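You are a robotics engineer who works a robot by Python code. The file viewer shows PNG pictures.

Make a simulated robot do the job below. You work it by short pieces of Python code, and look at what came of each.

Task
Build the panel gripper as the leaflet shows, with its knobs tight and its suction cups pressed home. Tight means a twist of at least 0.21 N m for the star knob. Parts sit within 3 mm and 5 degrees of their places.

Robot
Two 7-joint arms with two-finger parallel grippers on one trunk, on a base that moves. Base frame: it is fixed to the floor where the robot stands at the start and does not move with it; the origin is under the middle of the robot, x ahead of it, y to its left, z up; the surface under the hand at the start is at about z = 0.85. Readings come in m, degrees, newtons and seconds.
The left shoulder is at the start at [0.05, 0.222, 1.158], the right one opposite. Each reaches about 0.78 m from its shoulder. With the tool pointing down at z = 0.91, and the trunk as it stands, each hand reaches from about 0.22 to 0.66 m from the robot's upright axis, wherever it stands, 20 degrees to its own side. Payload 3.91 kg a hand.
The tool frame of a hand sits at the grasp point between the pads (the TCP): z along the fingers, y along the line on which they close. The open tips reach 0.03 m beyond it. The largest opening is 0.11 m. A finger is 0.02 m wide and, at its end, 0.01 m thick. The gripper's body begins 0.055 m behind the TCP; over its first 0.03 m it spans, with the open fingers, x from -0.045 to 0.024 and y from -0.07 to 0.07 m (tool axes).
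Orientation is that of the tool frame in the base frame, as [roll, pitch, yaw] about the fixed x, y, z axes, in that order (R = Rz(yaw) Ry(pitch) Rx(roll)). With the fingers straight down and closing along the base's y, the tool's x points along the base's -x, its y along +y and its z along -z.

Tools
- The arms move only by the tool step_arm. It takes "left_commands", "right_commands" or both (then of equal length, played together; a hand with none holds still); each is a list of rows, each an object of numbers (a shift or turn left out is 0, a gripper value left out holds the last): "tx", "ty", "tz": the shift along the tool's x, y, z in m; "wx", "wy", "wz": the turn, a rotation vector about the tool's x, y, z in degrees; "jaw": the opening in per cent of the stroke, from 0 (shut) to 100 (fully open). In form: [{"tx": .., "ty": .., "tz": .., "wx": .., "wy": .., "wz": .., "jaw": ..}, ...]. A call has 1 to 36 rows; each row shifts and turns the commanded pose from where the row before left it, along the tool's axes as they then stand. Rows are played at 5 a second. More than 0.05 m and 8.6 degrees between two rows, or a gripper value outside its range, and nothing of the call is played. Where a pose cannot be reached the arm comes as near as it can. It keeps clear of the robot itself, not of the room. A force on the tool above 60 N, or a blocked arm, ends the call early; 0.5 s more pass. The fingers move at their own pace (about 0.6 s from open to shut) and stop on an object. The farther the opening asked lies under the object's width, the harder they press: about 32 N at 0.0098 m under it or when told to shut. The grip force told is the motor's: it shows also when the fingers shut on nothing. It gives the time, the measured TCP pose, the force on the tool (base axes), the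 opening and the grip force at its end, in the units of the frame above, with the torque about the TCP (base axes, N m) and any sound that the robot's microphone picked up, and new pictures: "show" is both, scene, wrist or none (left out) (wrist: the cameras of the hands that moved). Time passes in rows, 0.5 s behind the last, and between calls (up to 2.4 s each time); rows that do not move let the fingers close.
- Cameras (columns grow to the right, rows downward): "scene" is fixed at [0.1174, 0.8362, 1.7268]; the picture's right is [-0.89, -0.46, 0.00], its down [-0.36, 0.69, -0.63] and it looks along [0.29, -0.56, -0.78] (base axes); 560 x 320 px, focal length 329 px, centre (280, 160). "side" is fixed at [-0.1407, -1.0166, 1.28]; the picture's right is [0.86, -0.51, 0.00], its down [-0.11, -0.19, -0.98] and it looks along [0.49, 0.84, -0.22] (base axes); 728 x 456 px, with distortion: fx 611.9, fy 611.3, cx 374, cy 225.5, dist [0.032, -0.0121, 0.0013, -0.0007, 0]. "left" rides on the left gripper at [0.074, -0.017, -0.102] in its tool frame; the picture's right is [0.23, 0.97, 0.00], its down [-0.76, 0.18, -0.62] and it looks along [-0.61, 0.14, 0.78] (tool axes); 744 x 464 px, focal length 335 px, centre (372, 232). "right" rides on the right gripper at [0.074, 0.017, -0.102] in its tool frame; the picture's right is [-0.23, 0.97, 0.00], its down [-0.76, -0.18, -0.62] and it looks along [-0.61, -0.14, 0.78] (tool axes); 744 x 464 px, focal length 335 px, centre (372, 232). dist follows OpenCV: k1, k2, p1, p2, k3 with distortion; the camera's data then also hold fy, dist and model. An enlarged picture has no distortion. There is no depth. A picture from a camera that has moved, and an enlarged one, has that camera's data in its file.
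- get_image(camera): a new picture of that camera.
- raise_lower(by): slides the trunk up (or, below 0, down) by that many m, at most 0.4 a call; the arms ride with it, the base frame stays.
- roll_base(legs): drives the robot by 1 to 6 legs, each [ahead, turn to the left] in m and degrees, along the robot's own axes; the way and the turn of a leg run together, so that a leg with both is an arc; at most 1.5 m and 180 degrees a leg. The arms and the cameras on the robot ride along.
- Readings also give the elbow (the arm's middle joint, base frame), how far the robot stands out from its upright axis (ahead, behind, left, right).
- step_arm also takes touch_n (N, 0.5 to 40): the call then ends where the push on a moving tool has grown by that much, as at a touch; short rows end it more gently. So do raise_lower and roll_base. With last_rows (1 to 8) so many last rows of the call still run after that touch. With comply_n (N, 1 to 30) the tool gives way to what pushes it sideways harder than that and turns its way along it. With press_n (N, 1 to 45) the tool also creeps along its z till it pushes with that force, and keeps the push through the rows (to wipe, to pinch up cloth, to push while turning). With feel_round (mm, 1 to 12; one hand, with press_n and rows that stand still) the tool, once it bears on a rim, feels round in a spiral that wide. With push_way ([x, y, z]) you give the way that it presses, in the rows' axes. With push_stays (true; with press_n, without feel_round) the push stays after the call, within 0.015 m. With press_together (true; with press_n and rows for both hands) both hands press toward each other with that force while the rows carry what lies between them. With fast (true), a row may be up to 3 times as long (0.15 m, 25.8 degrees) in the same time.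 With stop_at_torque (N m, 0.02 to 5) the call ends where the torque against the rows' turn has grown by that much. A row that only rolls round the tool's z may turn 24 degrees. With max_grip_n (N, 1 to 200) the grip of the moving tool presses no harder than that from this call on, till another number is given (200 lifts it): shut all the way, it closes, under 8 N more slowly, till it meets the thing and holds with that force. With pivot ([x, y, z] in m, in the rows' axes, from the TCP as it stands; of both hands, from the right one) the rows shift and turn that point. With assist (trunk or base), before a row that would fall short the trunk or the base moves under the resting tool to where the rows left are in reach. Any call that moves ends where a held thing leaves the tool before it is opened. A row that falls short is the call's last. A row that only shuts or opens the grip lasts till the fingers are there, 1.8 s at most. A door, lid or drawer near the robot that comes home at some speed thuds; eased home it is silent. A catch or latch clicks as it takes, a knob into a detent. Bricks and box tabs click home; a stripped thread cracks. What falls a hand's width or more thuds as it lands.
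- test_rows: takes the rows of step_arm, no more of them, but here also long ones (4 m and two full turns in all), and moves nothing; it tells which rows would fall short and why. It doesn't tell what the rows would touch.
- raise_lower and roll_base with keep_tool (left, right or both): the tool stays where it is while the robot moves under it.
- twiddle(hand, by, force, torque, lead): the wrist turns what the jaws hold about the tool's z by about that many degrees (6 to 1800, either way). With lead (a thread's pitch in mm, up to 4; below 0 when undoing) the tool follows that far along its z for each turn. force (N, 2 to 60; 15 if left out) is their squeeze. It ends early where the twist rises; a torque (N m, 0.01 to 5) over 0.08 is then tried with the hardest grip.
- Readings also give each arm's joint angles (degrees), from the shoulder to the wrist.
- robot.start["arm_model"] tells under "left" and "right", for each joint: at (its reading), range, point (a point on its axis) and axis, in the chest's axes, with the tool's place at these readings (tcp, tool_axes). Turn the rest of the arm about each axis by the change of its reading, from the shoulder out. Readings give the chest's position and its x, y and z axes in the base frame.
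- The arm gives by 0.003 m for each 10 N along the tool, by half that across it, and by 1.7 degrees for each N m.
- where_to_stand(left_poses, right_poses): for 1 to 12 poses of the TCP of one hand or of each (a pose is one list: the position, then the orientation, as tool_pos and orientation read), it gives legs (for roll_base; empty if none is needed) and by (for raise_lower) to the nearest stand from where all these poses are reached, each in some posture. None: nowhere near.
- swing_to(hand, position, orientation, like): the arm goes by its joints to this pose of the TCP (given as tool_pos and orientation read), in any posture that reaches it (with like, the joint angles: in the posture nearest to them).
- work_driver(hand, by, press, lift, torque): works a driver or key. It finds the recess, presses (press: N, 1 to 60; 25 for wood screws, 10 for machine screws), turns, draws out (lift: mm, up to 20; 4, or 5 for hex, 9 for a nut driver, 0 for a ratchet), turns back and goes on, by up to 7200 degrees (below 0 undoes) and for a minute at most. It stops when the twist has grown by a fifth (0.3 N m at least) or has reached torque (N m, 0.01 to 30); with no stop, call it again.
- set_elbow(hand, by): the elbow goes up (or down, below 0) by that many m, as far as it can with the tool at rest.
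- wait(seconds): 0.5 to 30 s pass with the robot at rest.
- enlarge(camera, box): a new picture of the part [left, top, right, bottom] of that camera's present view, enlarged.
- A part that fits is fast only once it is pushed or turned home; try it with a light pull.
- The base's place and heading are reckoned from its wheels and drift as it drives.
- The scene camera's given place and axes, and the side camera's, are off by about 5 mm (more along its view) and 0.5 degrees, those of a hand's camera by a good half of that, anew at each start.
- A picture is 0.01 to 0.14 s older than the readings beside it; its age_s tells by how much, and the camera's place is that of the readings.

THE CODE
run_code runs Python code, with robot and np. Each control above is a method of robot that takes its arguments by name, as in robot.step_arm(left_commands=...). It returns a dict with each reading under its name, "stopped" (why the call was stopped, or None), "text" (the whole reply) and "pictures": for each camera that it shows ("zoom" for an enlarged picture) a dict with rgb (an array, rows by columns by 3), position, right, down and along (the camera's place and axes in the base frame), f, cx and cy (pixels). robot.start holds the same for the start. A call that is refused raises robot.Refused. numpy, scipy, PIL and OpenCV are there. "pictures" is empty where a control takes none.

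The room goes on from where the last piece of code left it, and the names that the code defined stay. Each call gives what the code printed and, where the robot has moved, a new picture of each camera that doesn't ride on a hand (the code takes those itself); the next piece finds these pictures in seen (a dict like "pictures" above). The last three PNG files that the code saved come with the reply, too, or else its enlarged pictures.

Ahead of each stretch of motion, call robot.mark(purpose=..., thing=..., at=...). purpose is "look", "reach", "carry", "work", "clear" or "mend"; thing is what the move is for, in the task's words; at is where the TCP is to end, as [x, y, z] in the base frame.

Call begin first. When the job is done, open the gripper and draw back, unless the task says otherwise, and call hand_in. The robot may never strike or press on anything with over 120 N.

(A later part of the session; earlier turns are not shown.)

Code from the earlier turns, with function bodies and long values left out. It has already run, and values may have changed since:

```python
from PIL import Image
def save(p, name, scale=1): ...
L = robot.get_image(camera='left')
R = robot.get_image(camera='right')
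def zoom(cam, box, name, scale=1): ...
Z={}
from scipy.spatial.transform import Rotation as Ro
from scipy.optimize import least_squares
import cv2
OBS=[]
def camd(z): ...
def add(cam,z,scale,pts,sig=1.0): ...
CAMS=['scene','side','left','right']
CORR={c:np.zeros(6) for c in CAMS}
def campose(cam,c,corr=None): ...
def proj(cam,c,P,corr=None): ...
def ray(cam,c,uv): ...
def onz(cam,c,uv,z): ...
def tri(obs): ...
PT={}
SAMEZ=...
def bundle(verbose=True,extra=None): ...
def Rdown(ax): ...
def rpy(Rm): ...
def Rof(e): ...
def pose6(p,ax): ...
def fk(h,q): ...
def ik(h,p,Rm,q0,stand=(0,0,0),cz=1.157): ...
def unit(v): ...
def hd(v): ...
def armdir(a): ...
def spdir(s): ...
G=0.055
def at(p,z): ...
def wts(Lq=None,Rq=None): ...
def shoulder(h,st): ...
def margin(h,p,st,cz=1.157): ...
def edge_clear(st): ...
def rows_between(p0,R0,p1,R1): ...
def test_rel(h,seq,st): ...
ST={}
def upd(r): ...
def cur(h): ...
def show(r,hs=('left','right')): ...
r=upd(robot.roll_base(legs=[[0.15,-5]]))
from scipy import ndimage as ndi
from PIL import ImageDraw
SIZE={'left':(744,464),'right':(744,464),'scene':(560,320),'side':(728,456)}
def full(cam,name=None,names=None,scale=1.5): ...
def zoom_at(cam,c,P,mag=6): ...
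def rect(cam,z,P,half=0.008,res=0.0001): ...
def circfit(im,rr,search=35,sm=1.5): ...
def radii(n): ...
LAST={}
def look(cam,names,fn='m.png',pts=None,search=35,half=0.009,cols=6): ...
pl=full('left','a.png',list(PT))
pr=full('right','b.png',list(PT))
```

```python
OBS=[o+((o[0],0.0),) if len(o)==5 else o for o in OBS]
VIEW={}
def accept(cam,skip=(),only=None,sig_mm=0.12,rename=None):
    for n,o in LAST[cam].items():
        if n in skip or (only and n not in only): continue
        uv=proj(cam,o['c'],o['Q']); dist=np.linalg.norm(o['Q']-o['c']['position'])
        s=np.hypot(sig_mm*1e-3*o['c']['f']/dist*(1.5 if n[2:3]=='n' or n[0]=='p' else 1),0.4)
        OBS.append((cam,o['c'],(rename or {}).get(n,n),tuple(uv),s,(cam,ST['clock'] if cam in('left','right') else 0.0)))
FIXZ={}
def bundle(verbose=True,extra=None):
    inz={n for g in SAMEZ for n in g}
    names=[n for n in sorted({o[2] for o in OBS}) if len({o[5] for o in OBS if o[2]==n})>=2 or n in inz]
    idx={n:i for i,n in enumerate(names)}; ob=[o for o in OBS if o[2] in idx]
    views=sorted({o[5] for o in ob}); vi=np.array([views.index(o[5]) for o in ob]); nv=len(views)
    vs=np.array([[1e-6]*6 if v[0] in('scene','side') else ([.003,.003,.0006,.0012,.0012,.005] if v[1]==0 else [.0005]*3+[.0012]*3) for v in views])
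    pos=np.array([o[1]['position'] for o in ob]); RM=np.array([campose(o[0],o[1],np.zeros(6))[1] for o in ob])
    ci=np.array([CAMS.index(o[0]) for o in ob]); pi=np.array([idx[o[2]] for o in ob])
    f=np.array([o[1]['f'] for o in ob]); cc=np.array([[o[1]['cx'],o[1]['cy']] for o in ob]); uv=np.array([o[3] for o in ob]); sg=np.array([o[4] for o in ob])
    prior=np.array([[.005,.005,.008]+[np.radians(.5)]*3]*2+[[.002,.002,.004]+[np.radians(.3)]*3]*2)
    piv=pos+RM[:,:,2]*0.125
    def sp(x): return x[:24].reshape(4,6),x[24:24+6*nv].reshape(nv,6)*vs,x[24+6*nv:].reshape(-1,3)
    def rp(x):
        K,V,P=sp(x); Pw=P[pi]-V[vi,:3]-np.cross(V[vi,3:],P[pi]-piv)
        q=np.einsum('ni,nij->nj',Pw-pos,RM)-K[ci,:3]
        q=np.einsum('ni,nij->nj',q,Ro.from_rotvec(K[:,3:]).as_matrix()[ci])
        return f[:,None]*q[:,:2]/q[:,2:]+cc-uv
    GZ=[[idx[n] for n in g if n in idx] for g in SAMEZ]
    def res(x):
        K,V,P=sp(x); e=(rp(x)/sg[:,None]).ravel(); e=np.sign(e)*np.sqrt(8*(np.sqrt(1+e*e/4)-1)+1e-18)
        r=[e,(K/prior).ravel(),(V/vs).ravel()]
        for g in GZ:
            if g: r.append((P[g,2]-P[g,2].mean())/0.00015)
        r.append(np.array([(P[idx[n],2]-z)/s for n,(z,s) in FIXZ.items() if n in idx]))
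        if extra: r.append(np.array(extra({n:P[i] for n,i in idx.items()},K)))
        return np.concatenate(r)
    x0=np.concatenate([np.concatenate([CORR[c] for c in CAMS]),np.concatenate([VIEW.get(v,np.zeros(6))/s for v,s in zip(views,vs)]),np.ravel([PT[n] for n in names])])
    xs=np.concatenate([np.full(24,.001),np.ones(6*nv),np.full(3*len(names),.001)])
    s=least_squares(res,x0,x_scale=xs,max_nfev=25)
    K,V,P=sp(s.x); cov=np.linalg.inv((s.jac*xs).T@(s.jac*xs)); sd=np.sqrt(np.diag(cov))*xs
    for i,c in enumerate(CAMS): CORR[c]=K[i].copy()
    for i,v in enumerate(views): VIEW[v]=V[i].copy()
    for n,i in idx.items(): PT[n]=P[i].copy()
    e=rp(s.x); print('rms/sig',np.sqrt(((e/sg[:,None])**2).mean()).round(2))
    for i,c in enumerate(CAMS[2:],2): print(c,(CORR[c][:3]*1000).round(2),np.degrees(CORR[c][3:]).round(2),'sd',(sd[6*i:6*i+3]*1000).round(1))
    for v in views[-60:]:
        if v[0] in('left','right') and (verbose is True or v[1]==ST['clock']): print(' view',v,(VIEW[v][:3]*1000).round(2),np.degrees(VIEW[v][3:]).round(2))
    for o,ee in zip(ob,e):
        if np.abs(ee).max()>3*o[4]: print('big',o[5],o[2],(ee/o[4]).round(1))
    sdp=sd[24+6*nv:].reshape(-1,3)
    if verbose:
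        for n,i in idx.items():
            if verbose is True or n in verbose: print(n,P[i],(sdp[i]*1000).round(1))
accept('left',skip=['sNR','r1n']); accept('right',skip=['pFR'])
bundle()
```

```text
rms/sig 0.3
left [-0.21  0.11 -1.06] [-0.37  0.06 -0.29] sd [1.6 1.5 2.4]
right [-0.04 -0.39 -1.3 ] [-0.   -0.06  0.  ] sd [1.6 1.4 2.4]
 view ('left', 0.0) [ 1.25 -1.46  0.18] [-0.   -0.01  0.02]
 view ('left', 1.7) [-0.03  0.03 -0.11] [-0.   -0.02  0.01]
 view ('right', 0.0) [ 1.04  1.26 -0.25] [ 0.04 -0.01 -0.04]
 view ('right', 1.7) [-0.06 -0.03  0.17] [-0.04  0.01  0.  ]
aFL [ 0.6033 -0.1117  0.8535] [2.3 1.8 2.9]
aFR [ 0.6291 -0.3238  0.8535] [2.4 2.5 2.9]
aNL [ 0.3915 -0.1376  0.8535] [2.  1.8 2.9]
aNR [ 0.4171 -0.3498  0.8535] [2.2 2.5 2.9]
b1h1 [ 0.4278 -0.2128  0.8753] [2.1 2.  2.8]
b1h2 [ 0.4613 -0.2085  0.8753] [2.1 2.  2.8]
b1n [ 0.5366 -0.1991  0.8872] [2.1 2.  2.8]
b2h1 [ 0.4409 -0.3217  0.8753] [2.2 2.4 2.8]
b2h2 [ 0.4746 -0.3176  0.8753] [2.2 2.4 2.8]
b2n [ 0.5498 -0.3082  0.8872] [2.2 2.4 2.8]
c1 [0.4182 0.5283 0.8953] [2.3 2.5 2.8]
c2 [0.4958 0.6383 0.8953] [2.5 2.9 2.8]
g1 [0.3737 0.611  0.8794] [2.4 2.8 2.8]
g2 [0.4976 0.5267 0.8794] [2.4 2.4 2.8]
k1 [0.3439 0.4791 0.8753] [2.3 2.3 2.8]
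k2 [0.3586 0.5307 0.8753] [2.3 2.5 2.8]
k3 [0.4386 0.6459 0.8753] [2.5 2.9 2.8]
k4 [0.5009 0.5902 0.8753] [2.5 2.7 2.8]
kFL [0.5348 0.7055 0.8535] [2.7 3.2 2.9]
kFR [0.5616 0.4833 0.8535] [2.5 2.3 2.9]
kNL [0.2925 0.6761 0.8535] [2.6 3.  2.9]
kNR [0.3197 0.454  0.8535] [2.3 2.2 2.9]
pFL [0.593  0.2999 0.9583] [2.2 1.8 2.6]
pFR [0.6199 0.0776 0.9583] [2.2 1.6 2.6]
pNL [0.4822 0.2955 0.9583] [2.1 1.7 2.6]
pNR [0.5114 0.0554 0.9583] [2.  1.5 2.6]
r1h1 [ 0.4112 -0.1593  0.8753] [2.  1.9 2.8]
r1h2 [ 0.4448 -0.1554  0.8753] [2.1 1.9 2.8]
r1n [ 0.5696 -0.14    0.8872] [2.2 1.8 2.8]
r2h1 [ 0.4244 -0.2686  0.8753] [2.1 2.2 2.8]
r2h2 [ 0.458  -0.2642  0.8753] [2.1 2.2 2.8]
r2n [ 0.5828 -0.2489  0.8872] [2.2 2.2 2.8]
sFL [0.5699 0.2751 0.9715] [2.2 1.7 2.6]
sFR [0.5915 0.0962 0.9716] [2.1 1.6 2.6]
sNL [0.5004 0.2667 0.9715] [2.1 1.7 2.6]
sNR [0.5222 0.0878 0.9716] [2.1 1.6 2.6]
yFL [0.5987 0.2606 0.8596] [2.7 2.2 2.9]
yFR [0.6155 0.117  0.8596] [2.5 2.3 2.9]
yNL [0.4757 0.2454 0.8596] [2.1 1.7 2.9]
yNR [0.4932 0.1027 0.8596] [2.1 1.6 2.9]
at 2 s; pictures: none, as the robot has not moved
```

```python
def to_tool(h,P): p,Rm=cur(h); return (np.asarray(P)-p)@Rm
def on_tool_plane(h,c,uv,axis,val):
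    p,Rm=cur(h); o,d=ray(h,c,uv); o=(o-p)@Rm; d=d@Rm; return o+d*(val-o[axis])/d[axis]
cl=camd(pl); cr=camd(pr)
for uv in [(197,362),(930,478),(98,494),(1012,605),(52,447)]: print('body',on_tool_plane('left',cl,np.array(uv)/1.5,0,0.024))
for uv in [(375,195),(375,252),(748,278),(722,327)]: print('tip',on_tool_plane('left',cl,np.array(uv)/1.5,2,0.03))
def ortho(cam,z,P,hx,hy,res,ax=0):
    a=np.radians(ax); ex=np.array([np.cos(a),np.sin(a),0]); ey=np.array([-np.sin(a),np.cos(a),0])
    gx=np.arange(-hx,hx,res); gy=np.arange(-hy,hy,res); A,B=np.meshgrid(gx,-gy)
    W=P+A[...,None]*ex+B[...,None]*ey; uv=proj(cam,camd(z),W).astype(np.float32)
    return cv2.remap(z['rgb'],uv[...,0],uv[...,1],cv2.INTER_CUBIC)
def grid(im,res,step=0.01,col=(0,255,255)):
    t=Image.fromarray(im); d=ImageDraw.Draw(t); cx,cy=t.width/2,t.height/2; k=step/res
    for i in range(-int(cx/k),int(cx/k)+1):
        for j in range(-int(cy/k),int(cy/k)+1): d.ellipse([cx+i*k-1,cy+j*k-1,cx+i*k+1,cy+j*k+1],fill=col if (i or j) else (255,0,255))
    return t
grid(ortho('right',Z['arms_right'],PT['r1h1']+0.07*armdir('r1')+[0,0,0],0.11,0.07,0.0002,7.1),0.0002).save('a.png')
grid(ortho('left',Z['hub_left'],at(PT['sNL']+0.04*spdir('NL'),0.949),0.08,0.04,0.00015,122.5),0.00015).save('b.png')
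z=zoom('side',[355,215,435,265],'c.png',1.5); Z['hub_side2']=z
```

```text
body [ 0.024  -0.0508 -0.0578]
body [ 0.024   0.0547 -0.0566]
body [ 0.024  -0.0496 -0.0768]
body [ 0.024   0.0538 -0.076 ]
body [ 0.024  -0.0566 -0.0724]
tip [ 0.0089 -0.0537  0.03  ]
tip [-0.0091 -0.0535  0.03  ]
tip [0.0086 0.059  0.03  ]
tip [-0.0107  0.0593  0.03  ]
at 2 s; pictures: a.png, b.png, c.png
```

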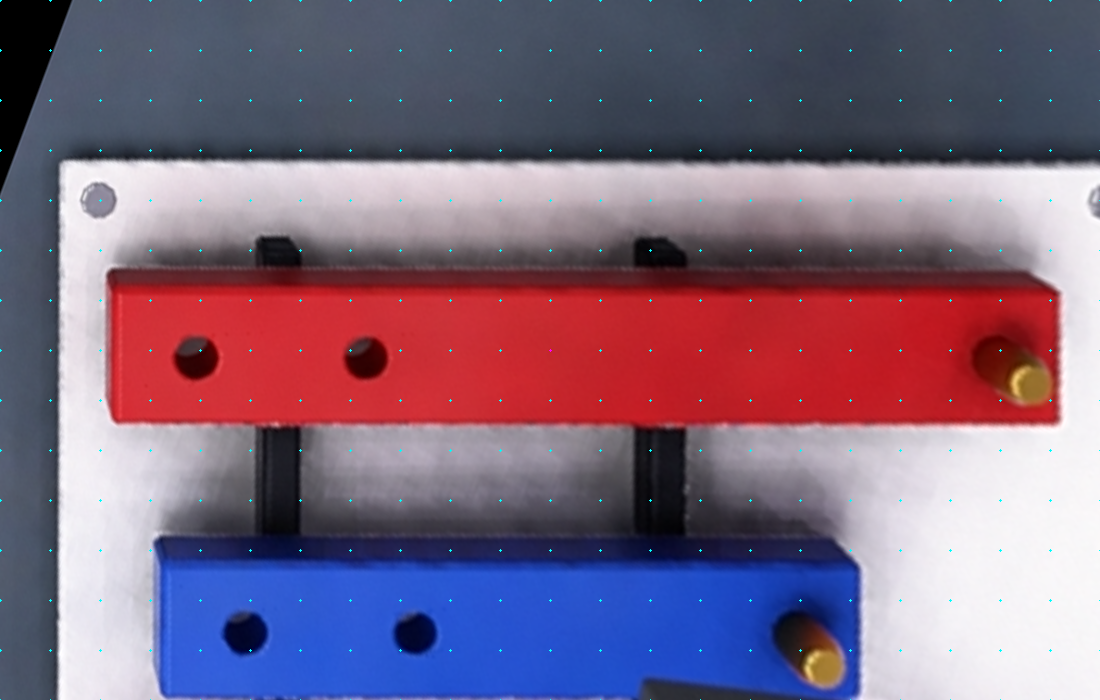

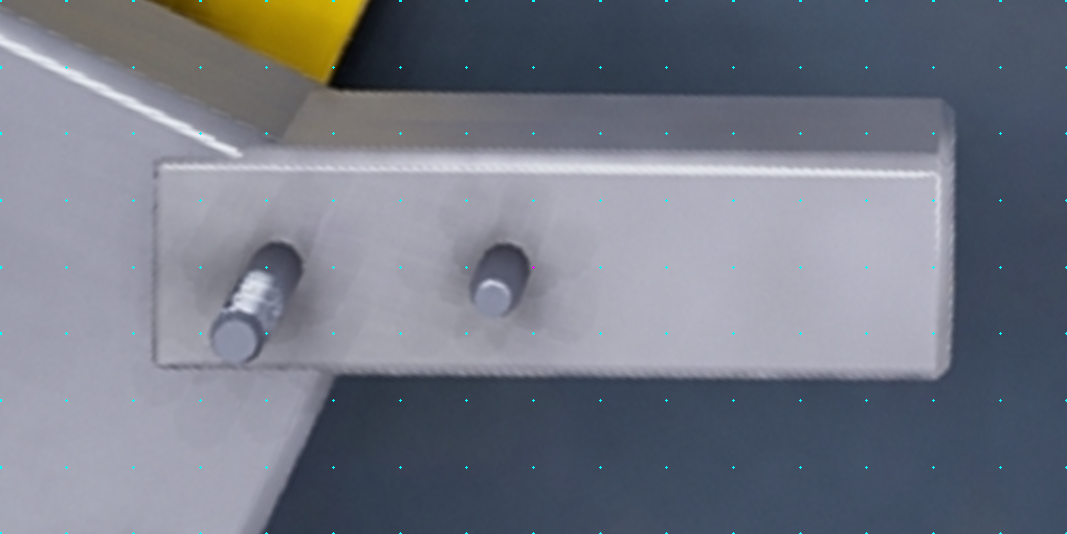

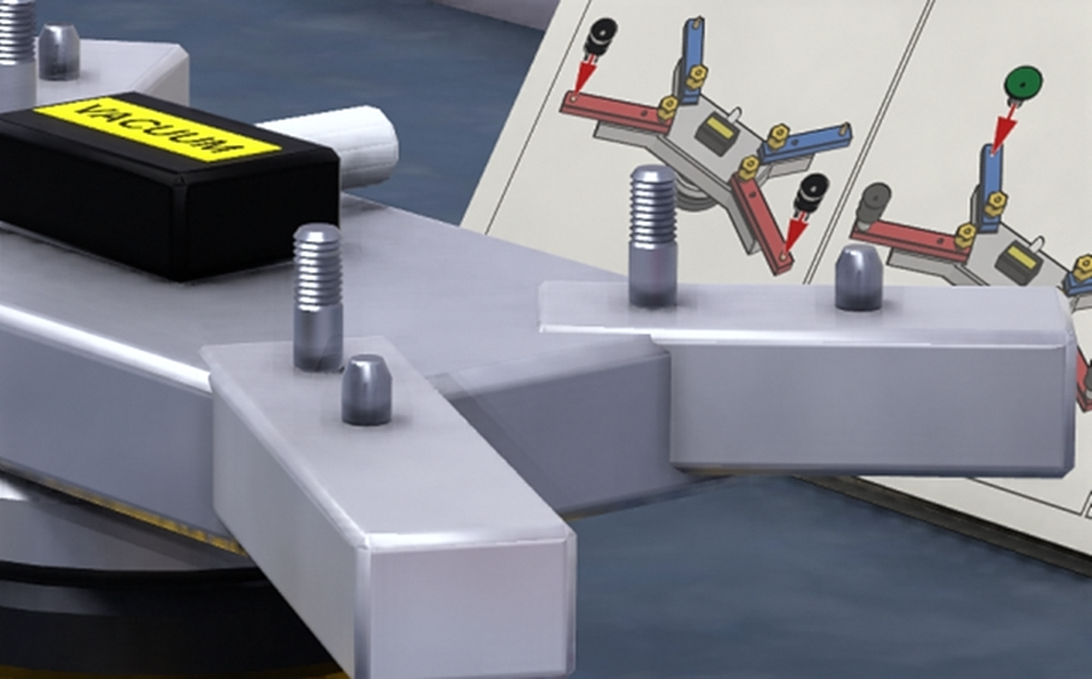

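```python
def pair(zs,name,scale=1):
    ims=[np.asarray(z['rgb']) if isinstance(z,dict) else np.asarray(z) for z in zs]
    im=np.concatenate(ims,1); im=(255*(im/255.)**0.6).astype(np.uint8); Image.fromarray(im).save(name)
FZ={}
for h in('left','right'):
    c=camd(robot.get_image(camera=h)['pictures'][h]); p,Rm=cur(h)
    FZ[h]=[zoom_at(h,c,p+Rm@np.array([0,s*0.055,0.022]),5) for s in(-1,1)]
    tiles=[]
    for z,s in zip(FZ[h],(-1,1)):
        # rectify on the pad plane
        gx=np.arange(-.02,.02,.0001); gz=np.arange(-0.01,.04,.0001); A,B=np.meshgrid(gx,gz)
        W=p+np.stack([A,np.full_like(A,s*0.055),B],-1)@Rm.T; uv=proj(h,camd(z),W).astype(np.float32)
        tiles.append(cv2.remap(z['rgb'],uv[...,0],uv[...,1],cv2.INTER_CUBIC))
    pair(FZ[h],h+'f.png')
    FZ[h+'t']=tiles
    print(h,(c['position']-p)@Rm, c['along']@Rm)
pair(FZ['leftt']+FZ['rightt'],'c.png')
```

```text
left [ 0.0733 -0.0161 -0.1042] [-0.6062  0.1402  0.7829]
right [ 0.0722  0.018  -0.1009] [-0.6081 -0.1395  0.7815]
at 2 s; pictures: leftf.png, rightf.png, c.png
```

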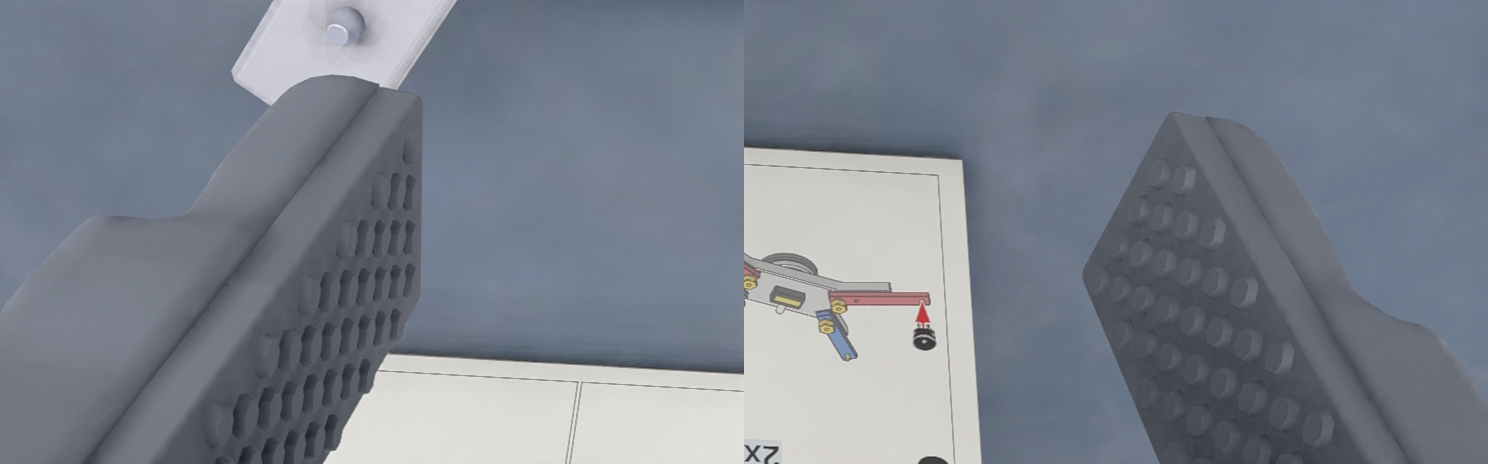

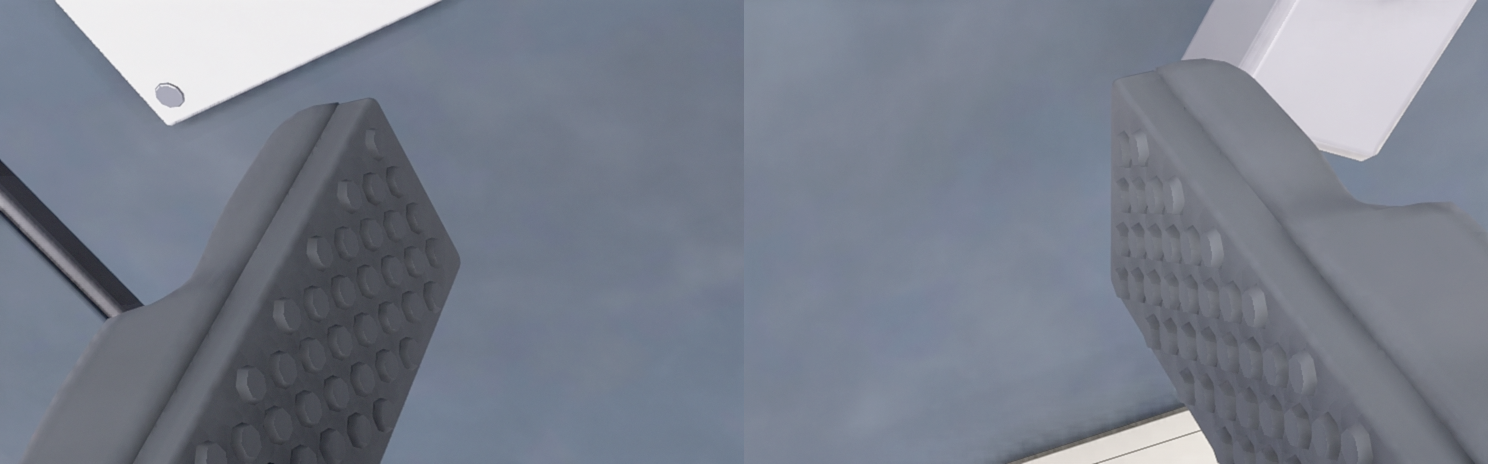

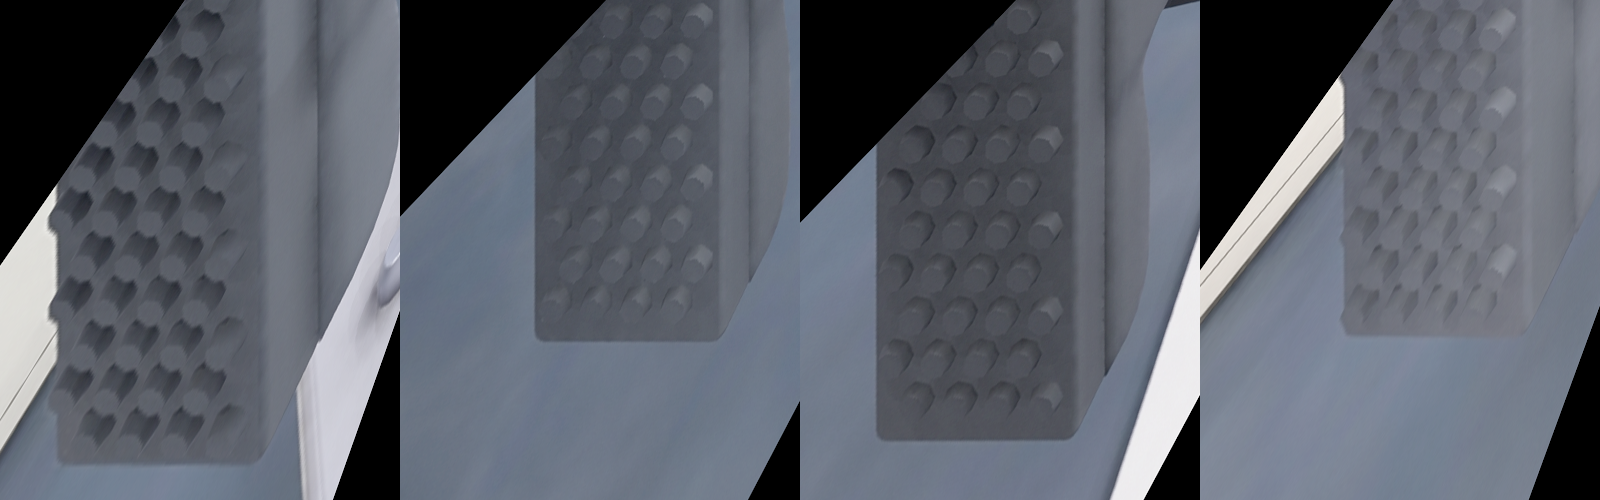

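```python
FC={'left':[(-1,-1,57,464),(-1,1,262,464),(1,-1,135,341),(1,1,320,341)],'right':[(-1,-1,77,440),(-1,1,275,440),(1,-1,144,336),(1,1,326,336)]}
FRAY={}
for h in FC:
    p,Rm=cur(h); FRAY[h]=[]
    for s,sx,u,v in FC[h]:
        W=p+Rm@np.array([-.02+u*1e-4,s*.055,-.01+v*1e-4]); c=camd(FZ[h][0]); pc,Rc=campose(h,c); q=(W-pc)@Rc
        FRAY[h].append((s,sx,q[:2]/q[2]))
# given camera axes in the tool frame, from the samples so far
MS={'left':[],'right':[]}
def msample(h,c):
    p,Rm=cur(h); pc,Rc=campose(h,c,np.zeros(6)); MS[h].append((Rm.T@(pc-p),Rm.T@Rc))
for h in MS: msample(h,camd(FZ[h][0]))
for h,pic in(('left',L['pictures']['left']),('right',R['pictures']['right'])):
    p=np.array(robot.start[h+'_tool_pos']);Rm=Rof(robot.start[h+'_orientation']); pc,Rc=campose(h,camd(pic),np.zeros(6)); MS[h].append((Rm.T@(pc-p),Rm.T@Rc))
def mount_given(h): return np.mean([m[0] for m in MS[h]],0), Ro.from_matrix([m[1] for m in MS[h]]).mean().as_matrix()
def mount(h,corr=None):
    k=CORR[h] if corr is None else corr; t,Rm=mount_given(h); return t+Rm@k[:3], Rm@Ro.from_rotvec(k[3:]).as_matrix()
def fres(x):
    r=[]
    for i,h in enumerate(FC):
        Rm=mount(h)[1]
        for s,sx,m in FRAY[h]:
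            q=(np.array([sx*x[6],s*x[7],0.03])-x[3*i:3*i+3])@Rm; r+=list((q[:2]/q[2]-m)*q[2]/0.0002)
    return r+[(x[7]-0.0558)/0.0005]
s=least_squares(fres,[.074,-.017,-.102,.074,.017,-.102,.01,.056],x_scale=.001); print(s.x,np.round(s.fun,1))
for h in MS: print(h,[m[0] for m in MS[h]],'bundle mount',mount(h)[0], [np.degrees(Ro.from_matrix(m[1]@MS[h][0][1].T).as_rotvec()) for m in MS[h]])
```

```text
[ 0.0744 -0.0191 -0.1052  0.0746  0.0167 -0.1039  0.0097  0.0558] [ 0.  -0.1 -0.   0.3 -0.1  0.2  0.1 -0.3 -0.1 -0.4 -0.  -0.1  0.1  0.3  0.   0.2 -0. ]
left [array([ 0.0733, -0.0161, -0.1042]), array([ 0.073 , -0.0164, -0.1032])] bundle mount [ 0.0736 -0.0166 -0.1046] [array([0., 0., 0.]), array([-0.0756, -0.0205,  0.0324])]
right [array([ 0.0722,  0.018 , -0.1009]), array([ 0.0728,  0.0165, -0.1026])] bundle mount [ 0.0736  0.0174 -0.1025] [array([0., 0., 0.]), array([0.1543, 0.048 , 0.0722])]
at 2 s; pictures: none, as the robot has not moved
```

```python
TM={'left':s.x[:3].copy(),'right':s.x[3:6].copy()}
def xtra(P,K): return np.concatenate([(mount(h,K[CAMS.index(h)])[0]-TM[h])/0.0006 for h in TM])
bundle(verbose=['r2h1','r2h2','r2n','sNR','pNR','aFL'],extra=xtra)
CMD={h:None for h in('left','right')}
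def base_pose(h):
    p,Rm=cur(h)
    if CMD[h] is not None:
        pc,Rc=CMD[h]
        if np.linalg.norm(pc-p)<0.0035 and np.degrees(Ro.from_matrix(Rc.T@Rm).magnitude())<0.8: return pc.copy(),Rc.copy()
    return p,Rm
def axof(Rm,near=180):
    a=hd(Rm[:,0]); return a+360*np.round((near-a)/360)
AX={'left':175.,'right':175.}
def plan(h,wps,v=0.04,w=7.5,blend=0.03,jaw=None,n=None,jaw_span=(0,0.7)):
    """wps: [(pos,ax)], ax unwrapped from AX[h]. Returns rows and the end pose."""
    p0,R0=base_pose(h); a0=axof(R0,AX[h]); tilt=Ro.from_matrix(R0@Rdown(a0).T).as_rotvec()
    Q=[np.r_[p0,a0]]+[np.r_[p,a] for p,a in wps]; sc=np.array([1,1,1,v/w]); D=[Q[0]]
    for i in range(1,len(Q)-1):
        l0=np.linalg.norm((Q[i]-Q[i-1])*sc); l1=np.linalg.norm((Q[i+1]-Q[i])*sc); b=min(blend,l0*.5,l1*.5)
        A=Q[i]+(Q[i-1]-Q[i])*b/l0; B=Q[i]+(Q[i+1]-Q[i])*b/l1
        D+=[(1-t)**2*A+2*t*(1-t)*Q[i]+t*t*B for t in np.linspace(0,1,12)]
    D=np.array(D+[Q[-1]]); dd=np.diff(D,axis=0)
    S=np.r_[0,np.cumsum(np.maximum(np.linalg.norm(dd[:,:3],axis=1)/v,np.abs(dd[:,3])/w)+1e-9)]
    def prof(N): 
        k=np.arange(N); x=np.minimum(1,np.minimum((k+1)/2.5,(N-k)/3.0)); return x
    N=1
    while prof(N).sum()<S[-1]: N+=1
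    if n: N=max(N,n)
    t=np.cumsum(prof(N)); t=t/t[-1]; rows=[]; p,Rm=p0,R0; j0=ST[h+'_grip_width']/0.11*100
    for k,u in enumerate(t):
        q=np.array([np.interp(u*S[-1],S,D[:,i]) for i in range(4)]); R1=Ro.from_rotvec(tilt*(1-u)).as_matrix()@Rdown(q[3])
        row=rows_between(p,Rm,q[:3],R1); p,Rm=q[:3],R1
        if jaw is not None:
            f=np.clip(((k+1)/N-jaw_span[0])/(jaw_span[1]-jaw_span[0]),0,1)
            if f>0: row['jaw']=float(np.clip(j0+(jaw/0.11*100-j0)*f,0,100))
        rows.append(row)
    return rows,(p,Rm),Q[-1][3]
def run(plans,test=True,quiet=False,**kw):
    cmds={h+'_commands':pl_[0] for h,pl_ in plans.items()}
    if test:
        t=robot.test_rows(**cmds)['text']
        if 'every row is in reach' not in t or 'short' in t: print('NOT RUN:',t); return None
    r=upd(robot.step_arm(**cmds,**kw))
    for h,pl_ in plans.items():
        CMD[h]=pl_[1] if r['stopped'] is None else None; AX[h]=axof(cur(h)[1],pl_[2])
    if not quiet: show(r,list(plans))
    for ln in r['text'].split('\n'):
        if not any(ln.startswith(k) for k in('left_','right_','clock','trunk','robot x','stands','chest')): print('  >',ln)
    return r
def go(h,wps,kw={},**k): return run({h:plan(h,wps,**k)},**kw)
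def L3(p): return [round(float(x),4) for x in p]
g=at(PT['r2h1']+G*armdir('r2'),0.94); axg=180+hd(armdir('r2'))
robot.mark(purpose='reach',thing='red arm',at=L3(at(g,0.896)))
r=go('right',[(g+[0,0,0.05],axg),(g,axg)],jaw=0.044,blend=0.05)
pr=full('right','a.png',list(PT))
o=look('right',['r2h1','r2h2','b1h1','b1h2','b2h1','b2h2','r1h1','r1h2','r1n','aFL','r2n','b1n','b2n','aFR'],'b.png')
```

```text
rms/sig 0.3
left [-2.14 -0.42 -2.35] [-0.38  0.07 -0.28] sd [0.6 0.5 0.5]
right [-0.99 -0.19 -2.72] [ 0.  -0.1 -0. ] sd [0.6 0.5 0.5]
 view ('left', 1.7) [-0.07  0.12 -0.06] [-0.   -0.01  0.01]
 view ('right', 1.7) [-0.05 -0.1   0.1 ] [-0.04  0.01  0.  ]
aFL [ 0.6018 -0.1125  0.8559] [1.3 1.1 1.5]
pNR [0.5102 0.054  0.9604] [0.9 0.8 1.2]
r2h1 [ 0.4234 -0.2689  0.8776] [1.3 1.6 1.5]
r2h2 [ 0.4569 -0.2646  0.8776] [1.2 1.5 1.5]
r2n [ 0.5814 -0.2493  0.8895] [1.3 1.5 1.5]
sNR [0.521  0.0864 0.9737] [1.  1.  1.2]
t 4.1 stopped: None
  right [0.4782, -0.2615, 0.9361] [179.8, 0.0, -172.8] F [0.4, 0.5, 0.5] T [0.0, 0.01, -0.02] w 0.0438 0.0 q [89.6, 62.1, -96.4, 126.4, -94.1, 84.5, -127.5]
  > right joints allow a turn about the tool's z of: [300.0, -40.0]
r2h1 d [ 1.17 -0.3 ] r 4.32 s 4.39
r2h2 d [ 1.05 -0.65] r 4.28 s 3.91
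b1h1 d [ 1.2  -0.82] r 4.38 s 4.28
b1h2 d [ 1.1  -1.07] r 4.28 s 3.99
b2h1 d [ 1.12 -0.12] r 4.35 s 4.25
b2h2 d [ 0.85 -0.2 ] r 4.25 s 4.48
r1h2 d [ 1.28 -1.27] r 4.25 s 4.53
r1n d [-0.15  1.82] r 2.88 s 0.58
aFL d [ 1.   -0.27] r 2.98 s 0.55
r2n d [-1.75  3.18] r 2.58 s 0.62
b1n d [2.8  3.57] r 3.78 s 1.3
b2n d [3.1  3.45] r 4.08 s 2.12
aFR d [-3.5   0.83] r 3.3 s 0.58
at 4 s; pictures: scene, side, a.png, b.png
```

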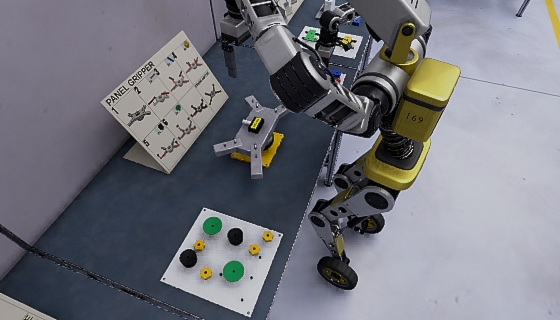

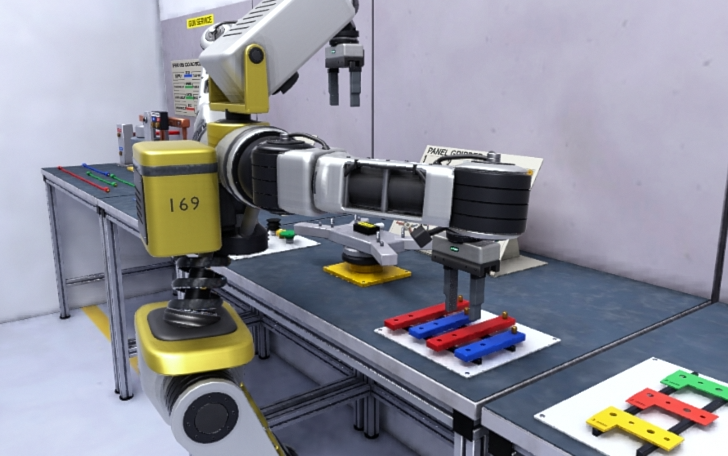

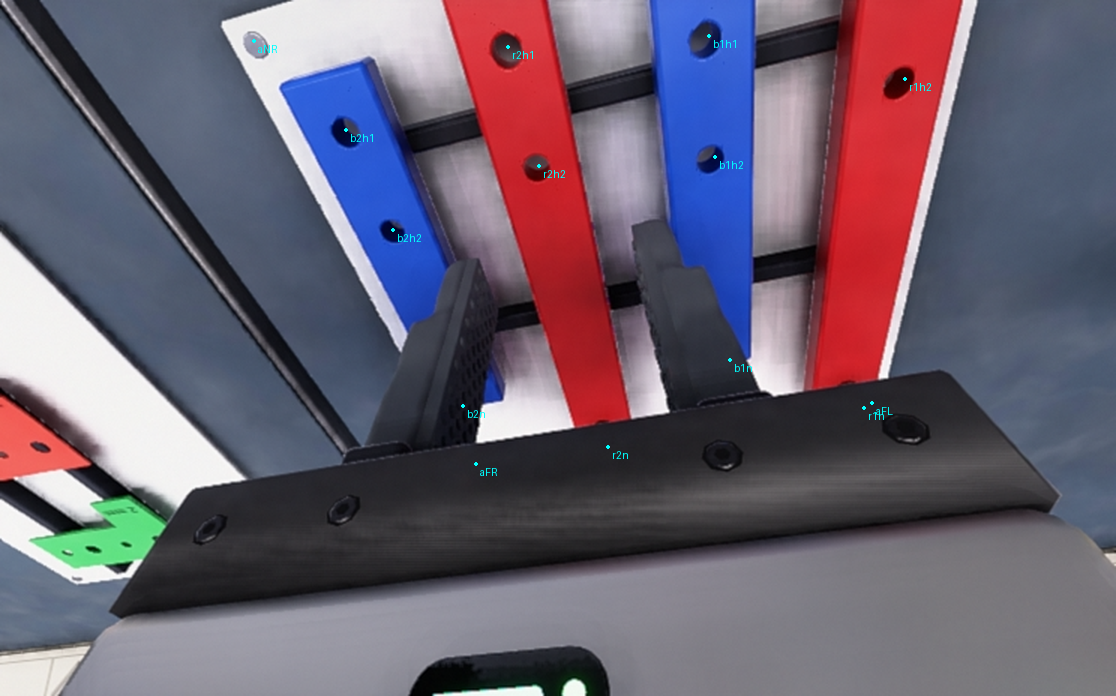

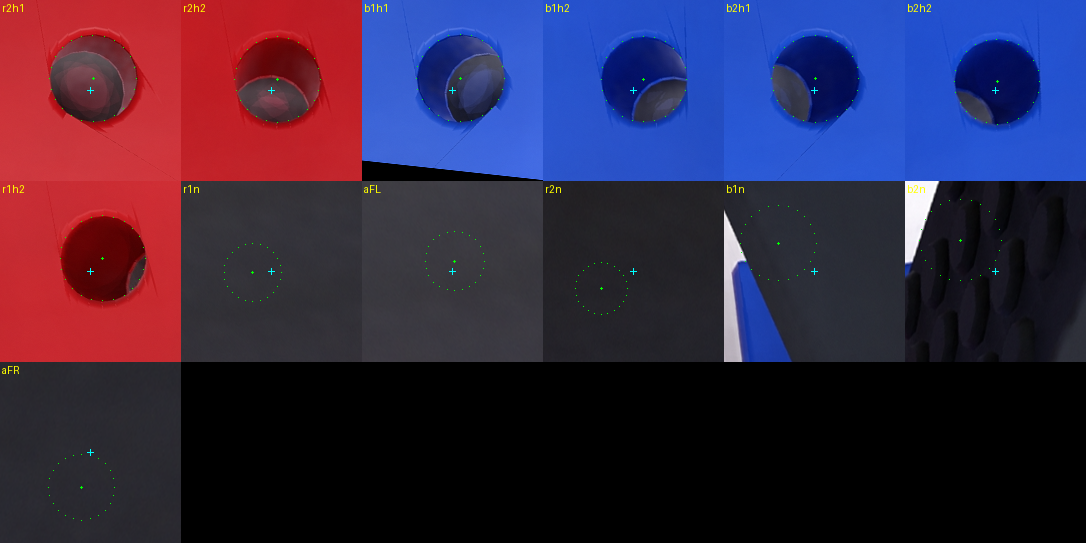

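```python
def view_cam(h,c):
    p,Rm=campose(h,c); V=VIEW.get((h,ST['clock']),np.zeros(6)); p0,R0=campose(h,c,np.zeros(6)); piv=p0+R0[:,2]*0.125
    dR=Ro.from_rotvec(V[3:]).as_matrix(); return piv+dR@(p-piv)+V[:3], dR@Rm
def tool_est(h):
    c=camd(robot.get_image(camera=h)['pictures'][h]); p,Rc=view_cam(h,c); Rt=Rc@mount(h)[1].T
    return p-Rt@TM[h],Rt
def fuse(h,skip=(),only=None,verbose=()):
    accept(h,skip=skip,only=only); msample(h,next(iter(LAST[h].values()))['c'])
    bundle(verbose=list(verbose) or [''],extra=xtra)
    p,Rt=tool_est(h); print('tool est',p,rpy(Rt).round(2),'read',cur(h)[0],'cmd',None if CMD[h] is None else CMD[h][0]); return p,Rt
p,Rt=fuse('right',skip=['r1n','aFL','r2n','b1n','b2n','aFR'],verbose=['r2h1','r2h2','sNR','aFL'])
print(r['chest position'], [m[0] for m in MS['right']])
def side_mark(cam,P,pts,name,mag=6,scale=1.5):
    c=camd(robot.get_image(camera=cam)['pictures'][cam]); z=zoom_at(cam,c,P,mag)
    im=Image.fromarray(z['rgb']).resize((int(z['rgb'].shape[1]*scale),int(z['rgb'].shape[0]*scale)),Image.LANCZOS); d=ImageDraw.Draw(im)
    for Q in pts:
        u,v=(proj(cam,camd(z),Q)+.5)*scale; d.ellipse([u-1.5,v-1.5,u+1.5,v+1.5],fill=(0,255,0))
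    im.save(name); return z
def tips(h,p,Rt): 
    w=ST[h+'_grip_width']/2+0.0008; return [p+Rt@np.array([a*.0097,b*w,.03]) for a in(-1,1) for b in(-1,1)]
z=side_mark('side',p+[0,0,-0.04],tips('right',p,Rt)+[PT[n] for n in('r2h1','r2h2','r2n','b2h2','b1n')],'a.png')
```

```text
rms/sig 0.3
left [-2.   -0.44 -2.37] [-0.42  0.13 -0.36] sd [0.5 0.5 0.5]
right [-1.52 -0.38 -2.91] [-0.09  0.03 -0.05] sd [0.5 0.5 0.5]
 view ('right', 4.1) [-0.38  0.15  0.24] [-0.01  0.01  0.03]
aFL [ 0.6031 -0.1128  0.8548] [1.  0.7 0.9]
r2h1 [ 0.4244 -0.2695  0.8765] [0.8 0.8 0.8]
r2h2 [ 0.4581 -0.2654  0.8765] [0.8 0.8 0.8]
sNR [0.5216 0.0865 0.973 ] [0.9 0.9 0.8]
tool est [ 0.4789 -0.2604  0.9361] [ 179.79   -0.03 -172.92] read [ 0.4782 -0.2615  0.9361] cmd [ 0.478  -0.2622  0.94  ]
[0.1493, -0.0073, 1.1579] [array([ 0.0722,  0.018 , -0.1009]), array([ 0.0728,  0.0165, -0.1026]), array([ 0.071 ,  0.0187, -0.1016])]
at 4 s; pictures: a.png
```

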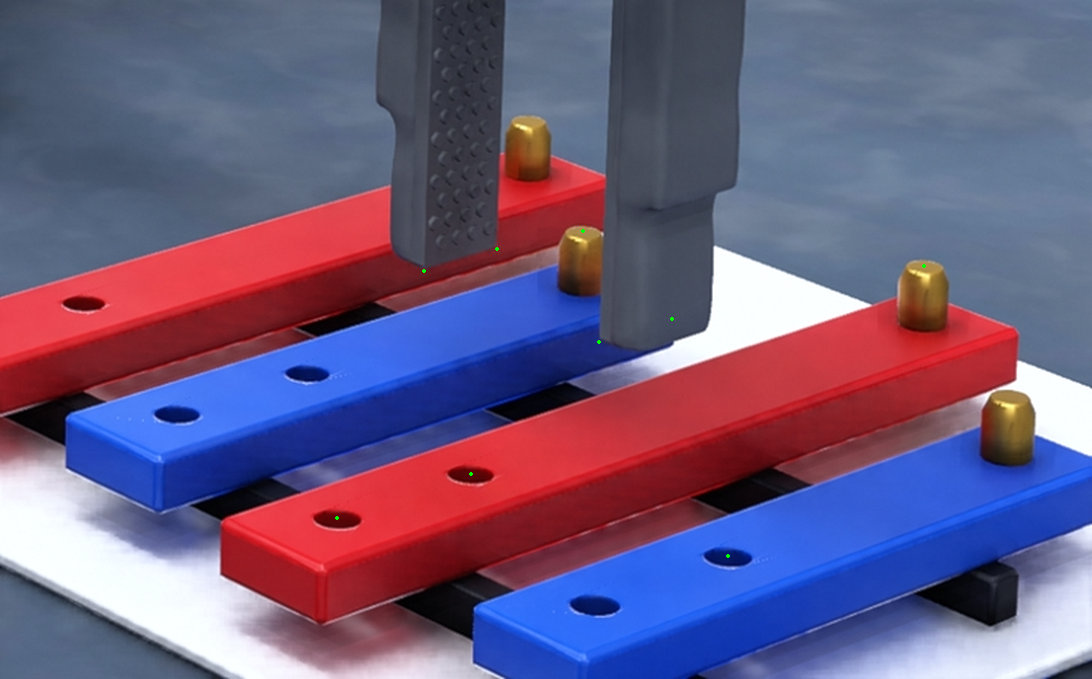

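```python
def setbase(h,p,Rt): CMD[h]=(p.copy(),Rt.copy())
def base_pose(h):
    p,Rm=cur(h)
    if CMD[h] is not None:
        pc,Rc=CMD[h]
        if np.linalg.norm(pc-p)<0.005 and np.degrees(Ro.from_matrix(Rc.T@Rm).magnitude())<1.0: return pc.copy(),Rc.copy()
    return p,Rm
def with_rows(pl_,extra_rows,before=()): return (list(before)+pl_[0]+list(extra_rows),pl_[1],pl_[2])
setbase('right',p,Rt)
g=at(PT['r2h1']+G*armdir('r2'),PT['r2h1'][2]+0.020); axg=180+hd(armdir('r2'))
r=run({'right':with_rows(plan('right',[(g,axg)],v=0.02),[{},{'jaw':0.},{}])})
pr=full('right','a.png',list(PT))
o=look('right',['r2h1','r2h2','b1h1','b1h2','b2h1','b2h2','r1h2'],'b.png')
```

```text
t 6.0 stopped: None
  right [0.4792, -0.262, 0.8986] [-179.8, 0.2, -173.0] F [0.1, 0.3, -1.0] T [0.03, -0.02, -0.03] w 0.0275 31.5 q [84.9, 61.4, -98.9, 124.7, -100.1, 80.5, -127.5]
  > right joints allow a turn about the tool's z of: [300.0, -40.0]
r2h1 d [-0.9  -1.88] r 4.4 s 4.4
r2h2 d [-0.8  -1.78] r 4.32 s 3.89
b1h1 d [-1.1  -1.07] r 4.42 s 4.32
b1h2 d [-0.93 -1.02] r 4.3 s 4.15
b2h1 d [-0.85 -1.48] r 4.4 s 4.51
b2h2 d [-0.75 -1.4 ] r 4.28 s 4.92
r1h2 d [-1.12 -0.82] r 4.3 s 5.17
at 6 s; pictures: scene, side, a.png, b.png
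```

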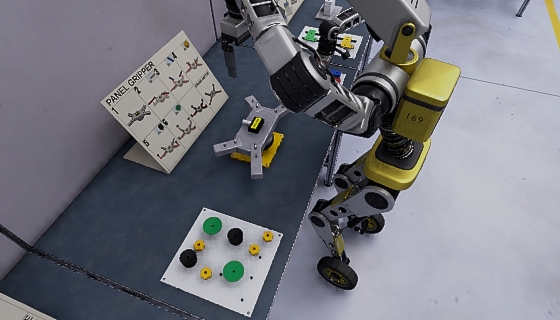

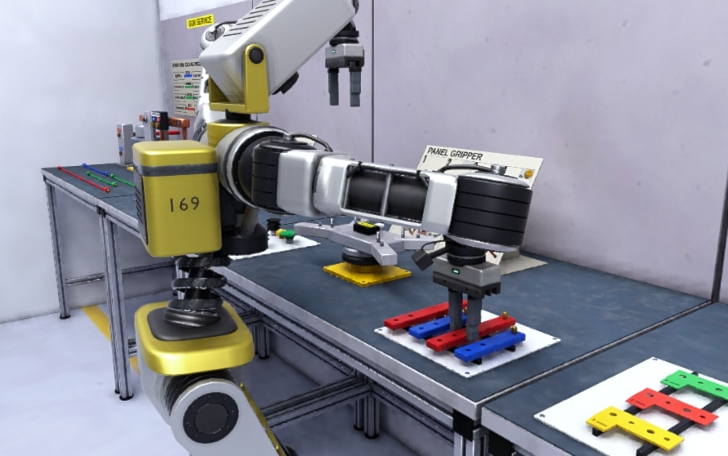

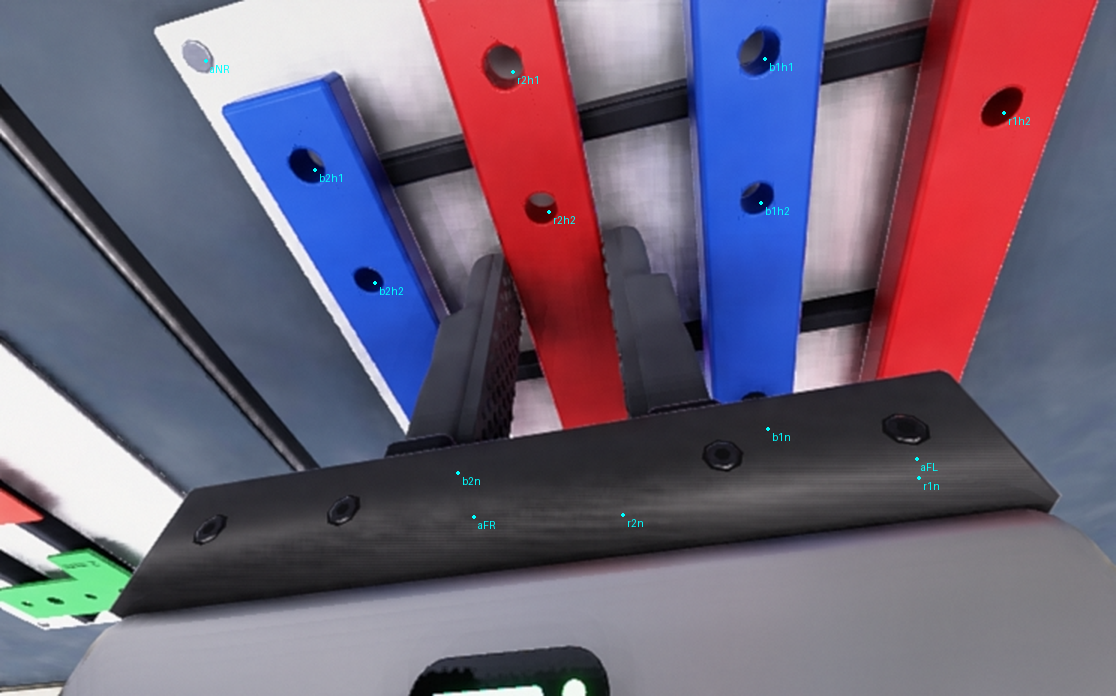

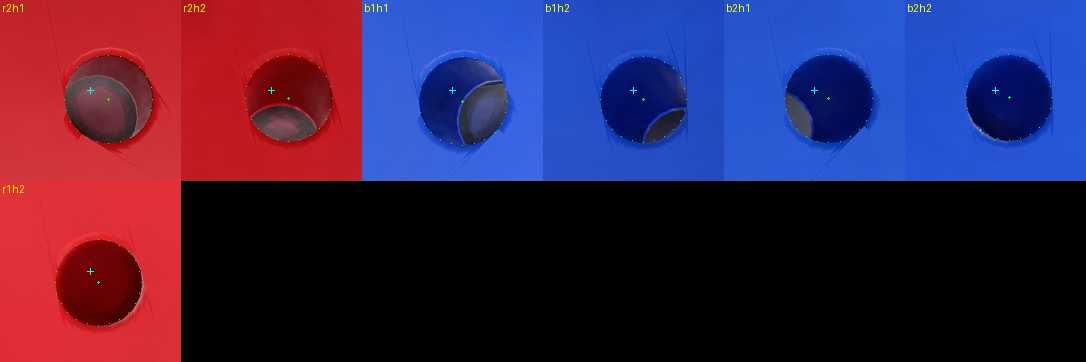

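```python
import inspect
_src=None
def set_view_sigma():
    pass
# per-view pose noise is nearer 0.8 mm: rebuild the solver with that
VS=[.0008]*3+[.0016]*3
def bundle(verbose=True,extra=None):
    inz={n for g in SAMEZ for n in g}
    names=[n for n in sorted({o[2] for o in OBS}) if len({o[5] for o in OBS if o[2]==n})>=2 or n in inz]
    idx={n:i for i,n in enumerate(names)}; ob=[o for o in OBS if o[2] in idx]
    views=sorted({o[5] for o in ob}); vi=np.array([views.index(o[5]) for o in ob]); nv=len(views)
    vs=np.array([[1e-6]*6 if v[0] in('scene','side') else ([.002,.002,.0008,.0016,.0016,.004] if v[1]==0 else VS) for v in views])
    pos=np.array([o[1]['position'] for o in ob]); RM=np.array([campose(o[0],o[1],np.zeros(6))[1] for o in ob])
    ci=np.array([CAMS.index(o[0]) for o in ob]); pi=np.array([idx[o[2]] for o in ob])
    f=np.array([o[1]['f'] for o in ob]); cc=np.array([[o[1]['cx'],o[1]['cy']] for o in ob]); uv=np.array([o[3] for o in ob]); sg=np.array([o[4] for o in ob])
    prior=np.array([[.005,.005,.008]+[np.radians(.5)]*3]*2+[[.002,.002,.004]+[np.radians(.3)]*3]*2)
    piv=pos+RM[:,:,2]*0.125
    def sp(x): return x[:24].reshape(4,6),x[24:24+6*nv].reshape(nv,6)*vs,x[24+6*nv:].reshape(-1,3)
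    def rp(x):
        K,V,P=sp(x); Pw=P[pi]-V[vi,:3]-np.cross(V[vi,3:],P[pi]-piv)
        q=np.einsum('ni,nij->nj',Pw-pos,RM)-K[ci,:3]
        q=np.einsum('ni,nij->nj',q,Ro.from_rotvec(K[:,3:]).as_matrix()[ci])
        return f[:,None]*q[:,:2]/q[:,2:]+cc-uv
    GZ=[[idx[n] for n in g if n in idx] for g in SAMEZ]; MG={h:mount_given(h) for h in TM}
    def res(x):
        K,V,P=sp(x); e=(rp(x)/sg[:,None]).ravel(); e=e*np.sqrt(2/(1+np.sqrt(1+e*e/4)))
        r=[e,(K/prior).ravel(),(V/vs).ravel()]
        for g in GZ:
            if g: r.append((P[g,2]-P[g,2].mean())/0.00015)
        for h in TM: r.append((MG[h][0]+MG[h][1]@K[CAMS.index(h),:3]-TM[h])/0.0007)
        return np.concatenate(r)
    x0=np.concatenate([np.concatenate([CORR[c] for c in CAMS]),np.concatenate([VIEW.get(v,np.zeros(6))/s for v,s in zip(views,vs)]),np.ravel([PT[n] for n in names])])
    xs=np.concatenate([np.full(24,.001),np.ones(6*nv),np.full(3*len(names),.001)])
    s=least_squares(res,x0,x_scale=xs,max_nfev=8)
    K,V,P=sp(s.x)
    for i,c in enumerate(CAMS): CORR[c]=K[i].copy()
    for i,v in enumerate(views): VIEW[v]=V[i].copy()
    for n,i in idx.items(): PT[n]=P[i].copy()
    e=rp(s.x); print('rms/sig',np.sqrt(((e/sg[:,None])**2).mean()).round(2),' | '.join(f"{c} {(CORR[c][:3]*1000).round(1)} {np.degrees(CORR[c][3:]).round(2)}" for c in TM))
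    for v in views:
        if v[0] in TM and (verbose is True or v[1]==ST['clock']): print(' view',v,(VIEW[v][:3]*1000).round(2),np.degrees(VIEW[v][3:]).round(2))
    for o,ee in zip(ob,e):
        if np.abs(ee).max()>2.5*o[4]: print('big',o[5],o[2],(ee/o[4]).round(1))
    for n,i in idx.items():
        if verbose is True or n in verbose: print(n,P[i])
def tray(h,o):
    """ray of a measured feature in the tool frame"""
    pc,Rc=campose(h,o['c']); d=mount(h)[1]@((o['Q']-pc)@Rc); return d/d[2]
def tpt(h,o,zt): d=tray(h,o); return TM[h]+d*(zt-TM[h][2])
p,Rt=fuse('right',skip=['r2h1','r2h2'],verbose=['r2h1','sNR','pNR'])
zt=((PT['r2h1']-p)@Rt)[2], ((PT['r2h2']-p)@Rt)[2]
HELD={n:tpt('right',LAST['right'][n],z_) for n,z_ in zip(('r2h1','r2h2'),zt)}; print(HELD, np.linalg.norm(HELD['r2h1']-HELD['r2h2']))
ZSP=PT['sNR'][2]-0.0225
def place_pose(H1,H2,sp_,zbot,near):
    """tool pose that puts held hole 1 over the stud, the arm's underside at zbot"""
    d=H2-H1; off=np.degrees(np.arctan2(-d[1],-d[0]))   # tool y is mirrored seen from above
    ax=hd(spdir(sp_))+180+off; ax+=360*np.round((near-ax)/360); Rm=Rdown(ax)
    mid=(PT['s'+sp_]*2+PT['p'+sp_])/3; hm=(H1*2+H2)/3
    return at(mid,zbot+0.012)-Rm@hm,ax
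tp,ax=place_pose(HELD['r2h1'],HELD['r2h2'],'NR',PT['sNR'][2]+0.007,72); print(tp,ax)
setbase('right',p,Rt); a0=axof(Rt,AX['right'])
pl_=plan('right',[(at(p,0.95),a0),(at(p+0.25*(tp-p),1.03),a0+0.2*(ax-a0)),(tp+[0,0,0.02],ax),(tp,ax)],blend=0.04); print(len(pl_[0]))
robot.mark(purpose='carry',thing='red arm',at=L3(at(tp,tp[2]-0.0295)))
r=run({'right':pl_})
pr=full('right','a.png',list(PT))
```

```text
rms/sig 0.29 left [-2.  -0.4 -2.4] [-0.4   0.09 -0.31] | right [-0.9 -0.7 -2.7] [-0.05 -0.04 -0.02]
 view ('right', 6.0) [ 0.52  0.63 -0.29] [ 0.01 -0.   -0.05]
pNR [0.5105 0.0541 0.9593]
r2h1 [ 0.4237 -0.2696  0.8762]
sNR [0.5213 0.0865 0.9726]
tool est [ 0.4801 -0.2631  0.8991] [-179.77    0.15 -172.94] read [ 0.4792 -0.262   0.8986] cmd [ 0.479  -0.2628  0.8965]
{'r2h1': array([ 0.0567, -0.0006,  0.0227]), 'r2h2': array([ 0.0227, -0.0006,  0.0228])} 0.034042707707566906
[0.5039 0.0325 1.0144] 71.556020123028
19
t 10.3 stopped: None
  right [0.5039, 0.032, 1.016] [-179.9, 0.0, 71.6] F [-0.4, 0.0, -1.6] T [0.04, -0.01, 0.0] w 0.0275 32.2 q [104.6, 3.4, -95.2, 96.6, -75.9, 84.1, 15.4]
  > right joints allow a turn about the tool's z of: [200.0, -190.0]
at 10 s; pictures: scene, side, a.png
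```

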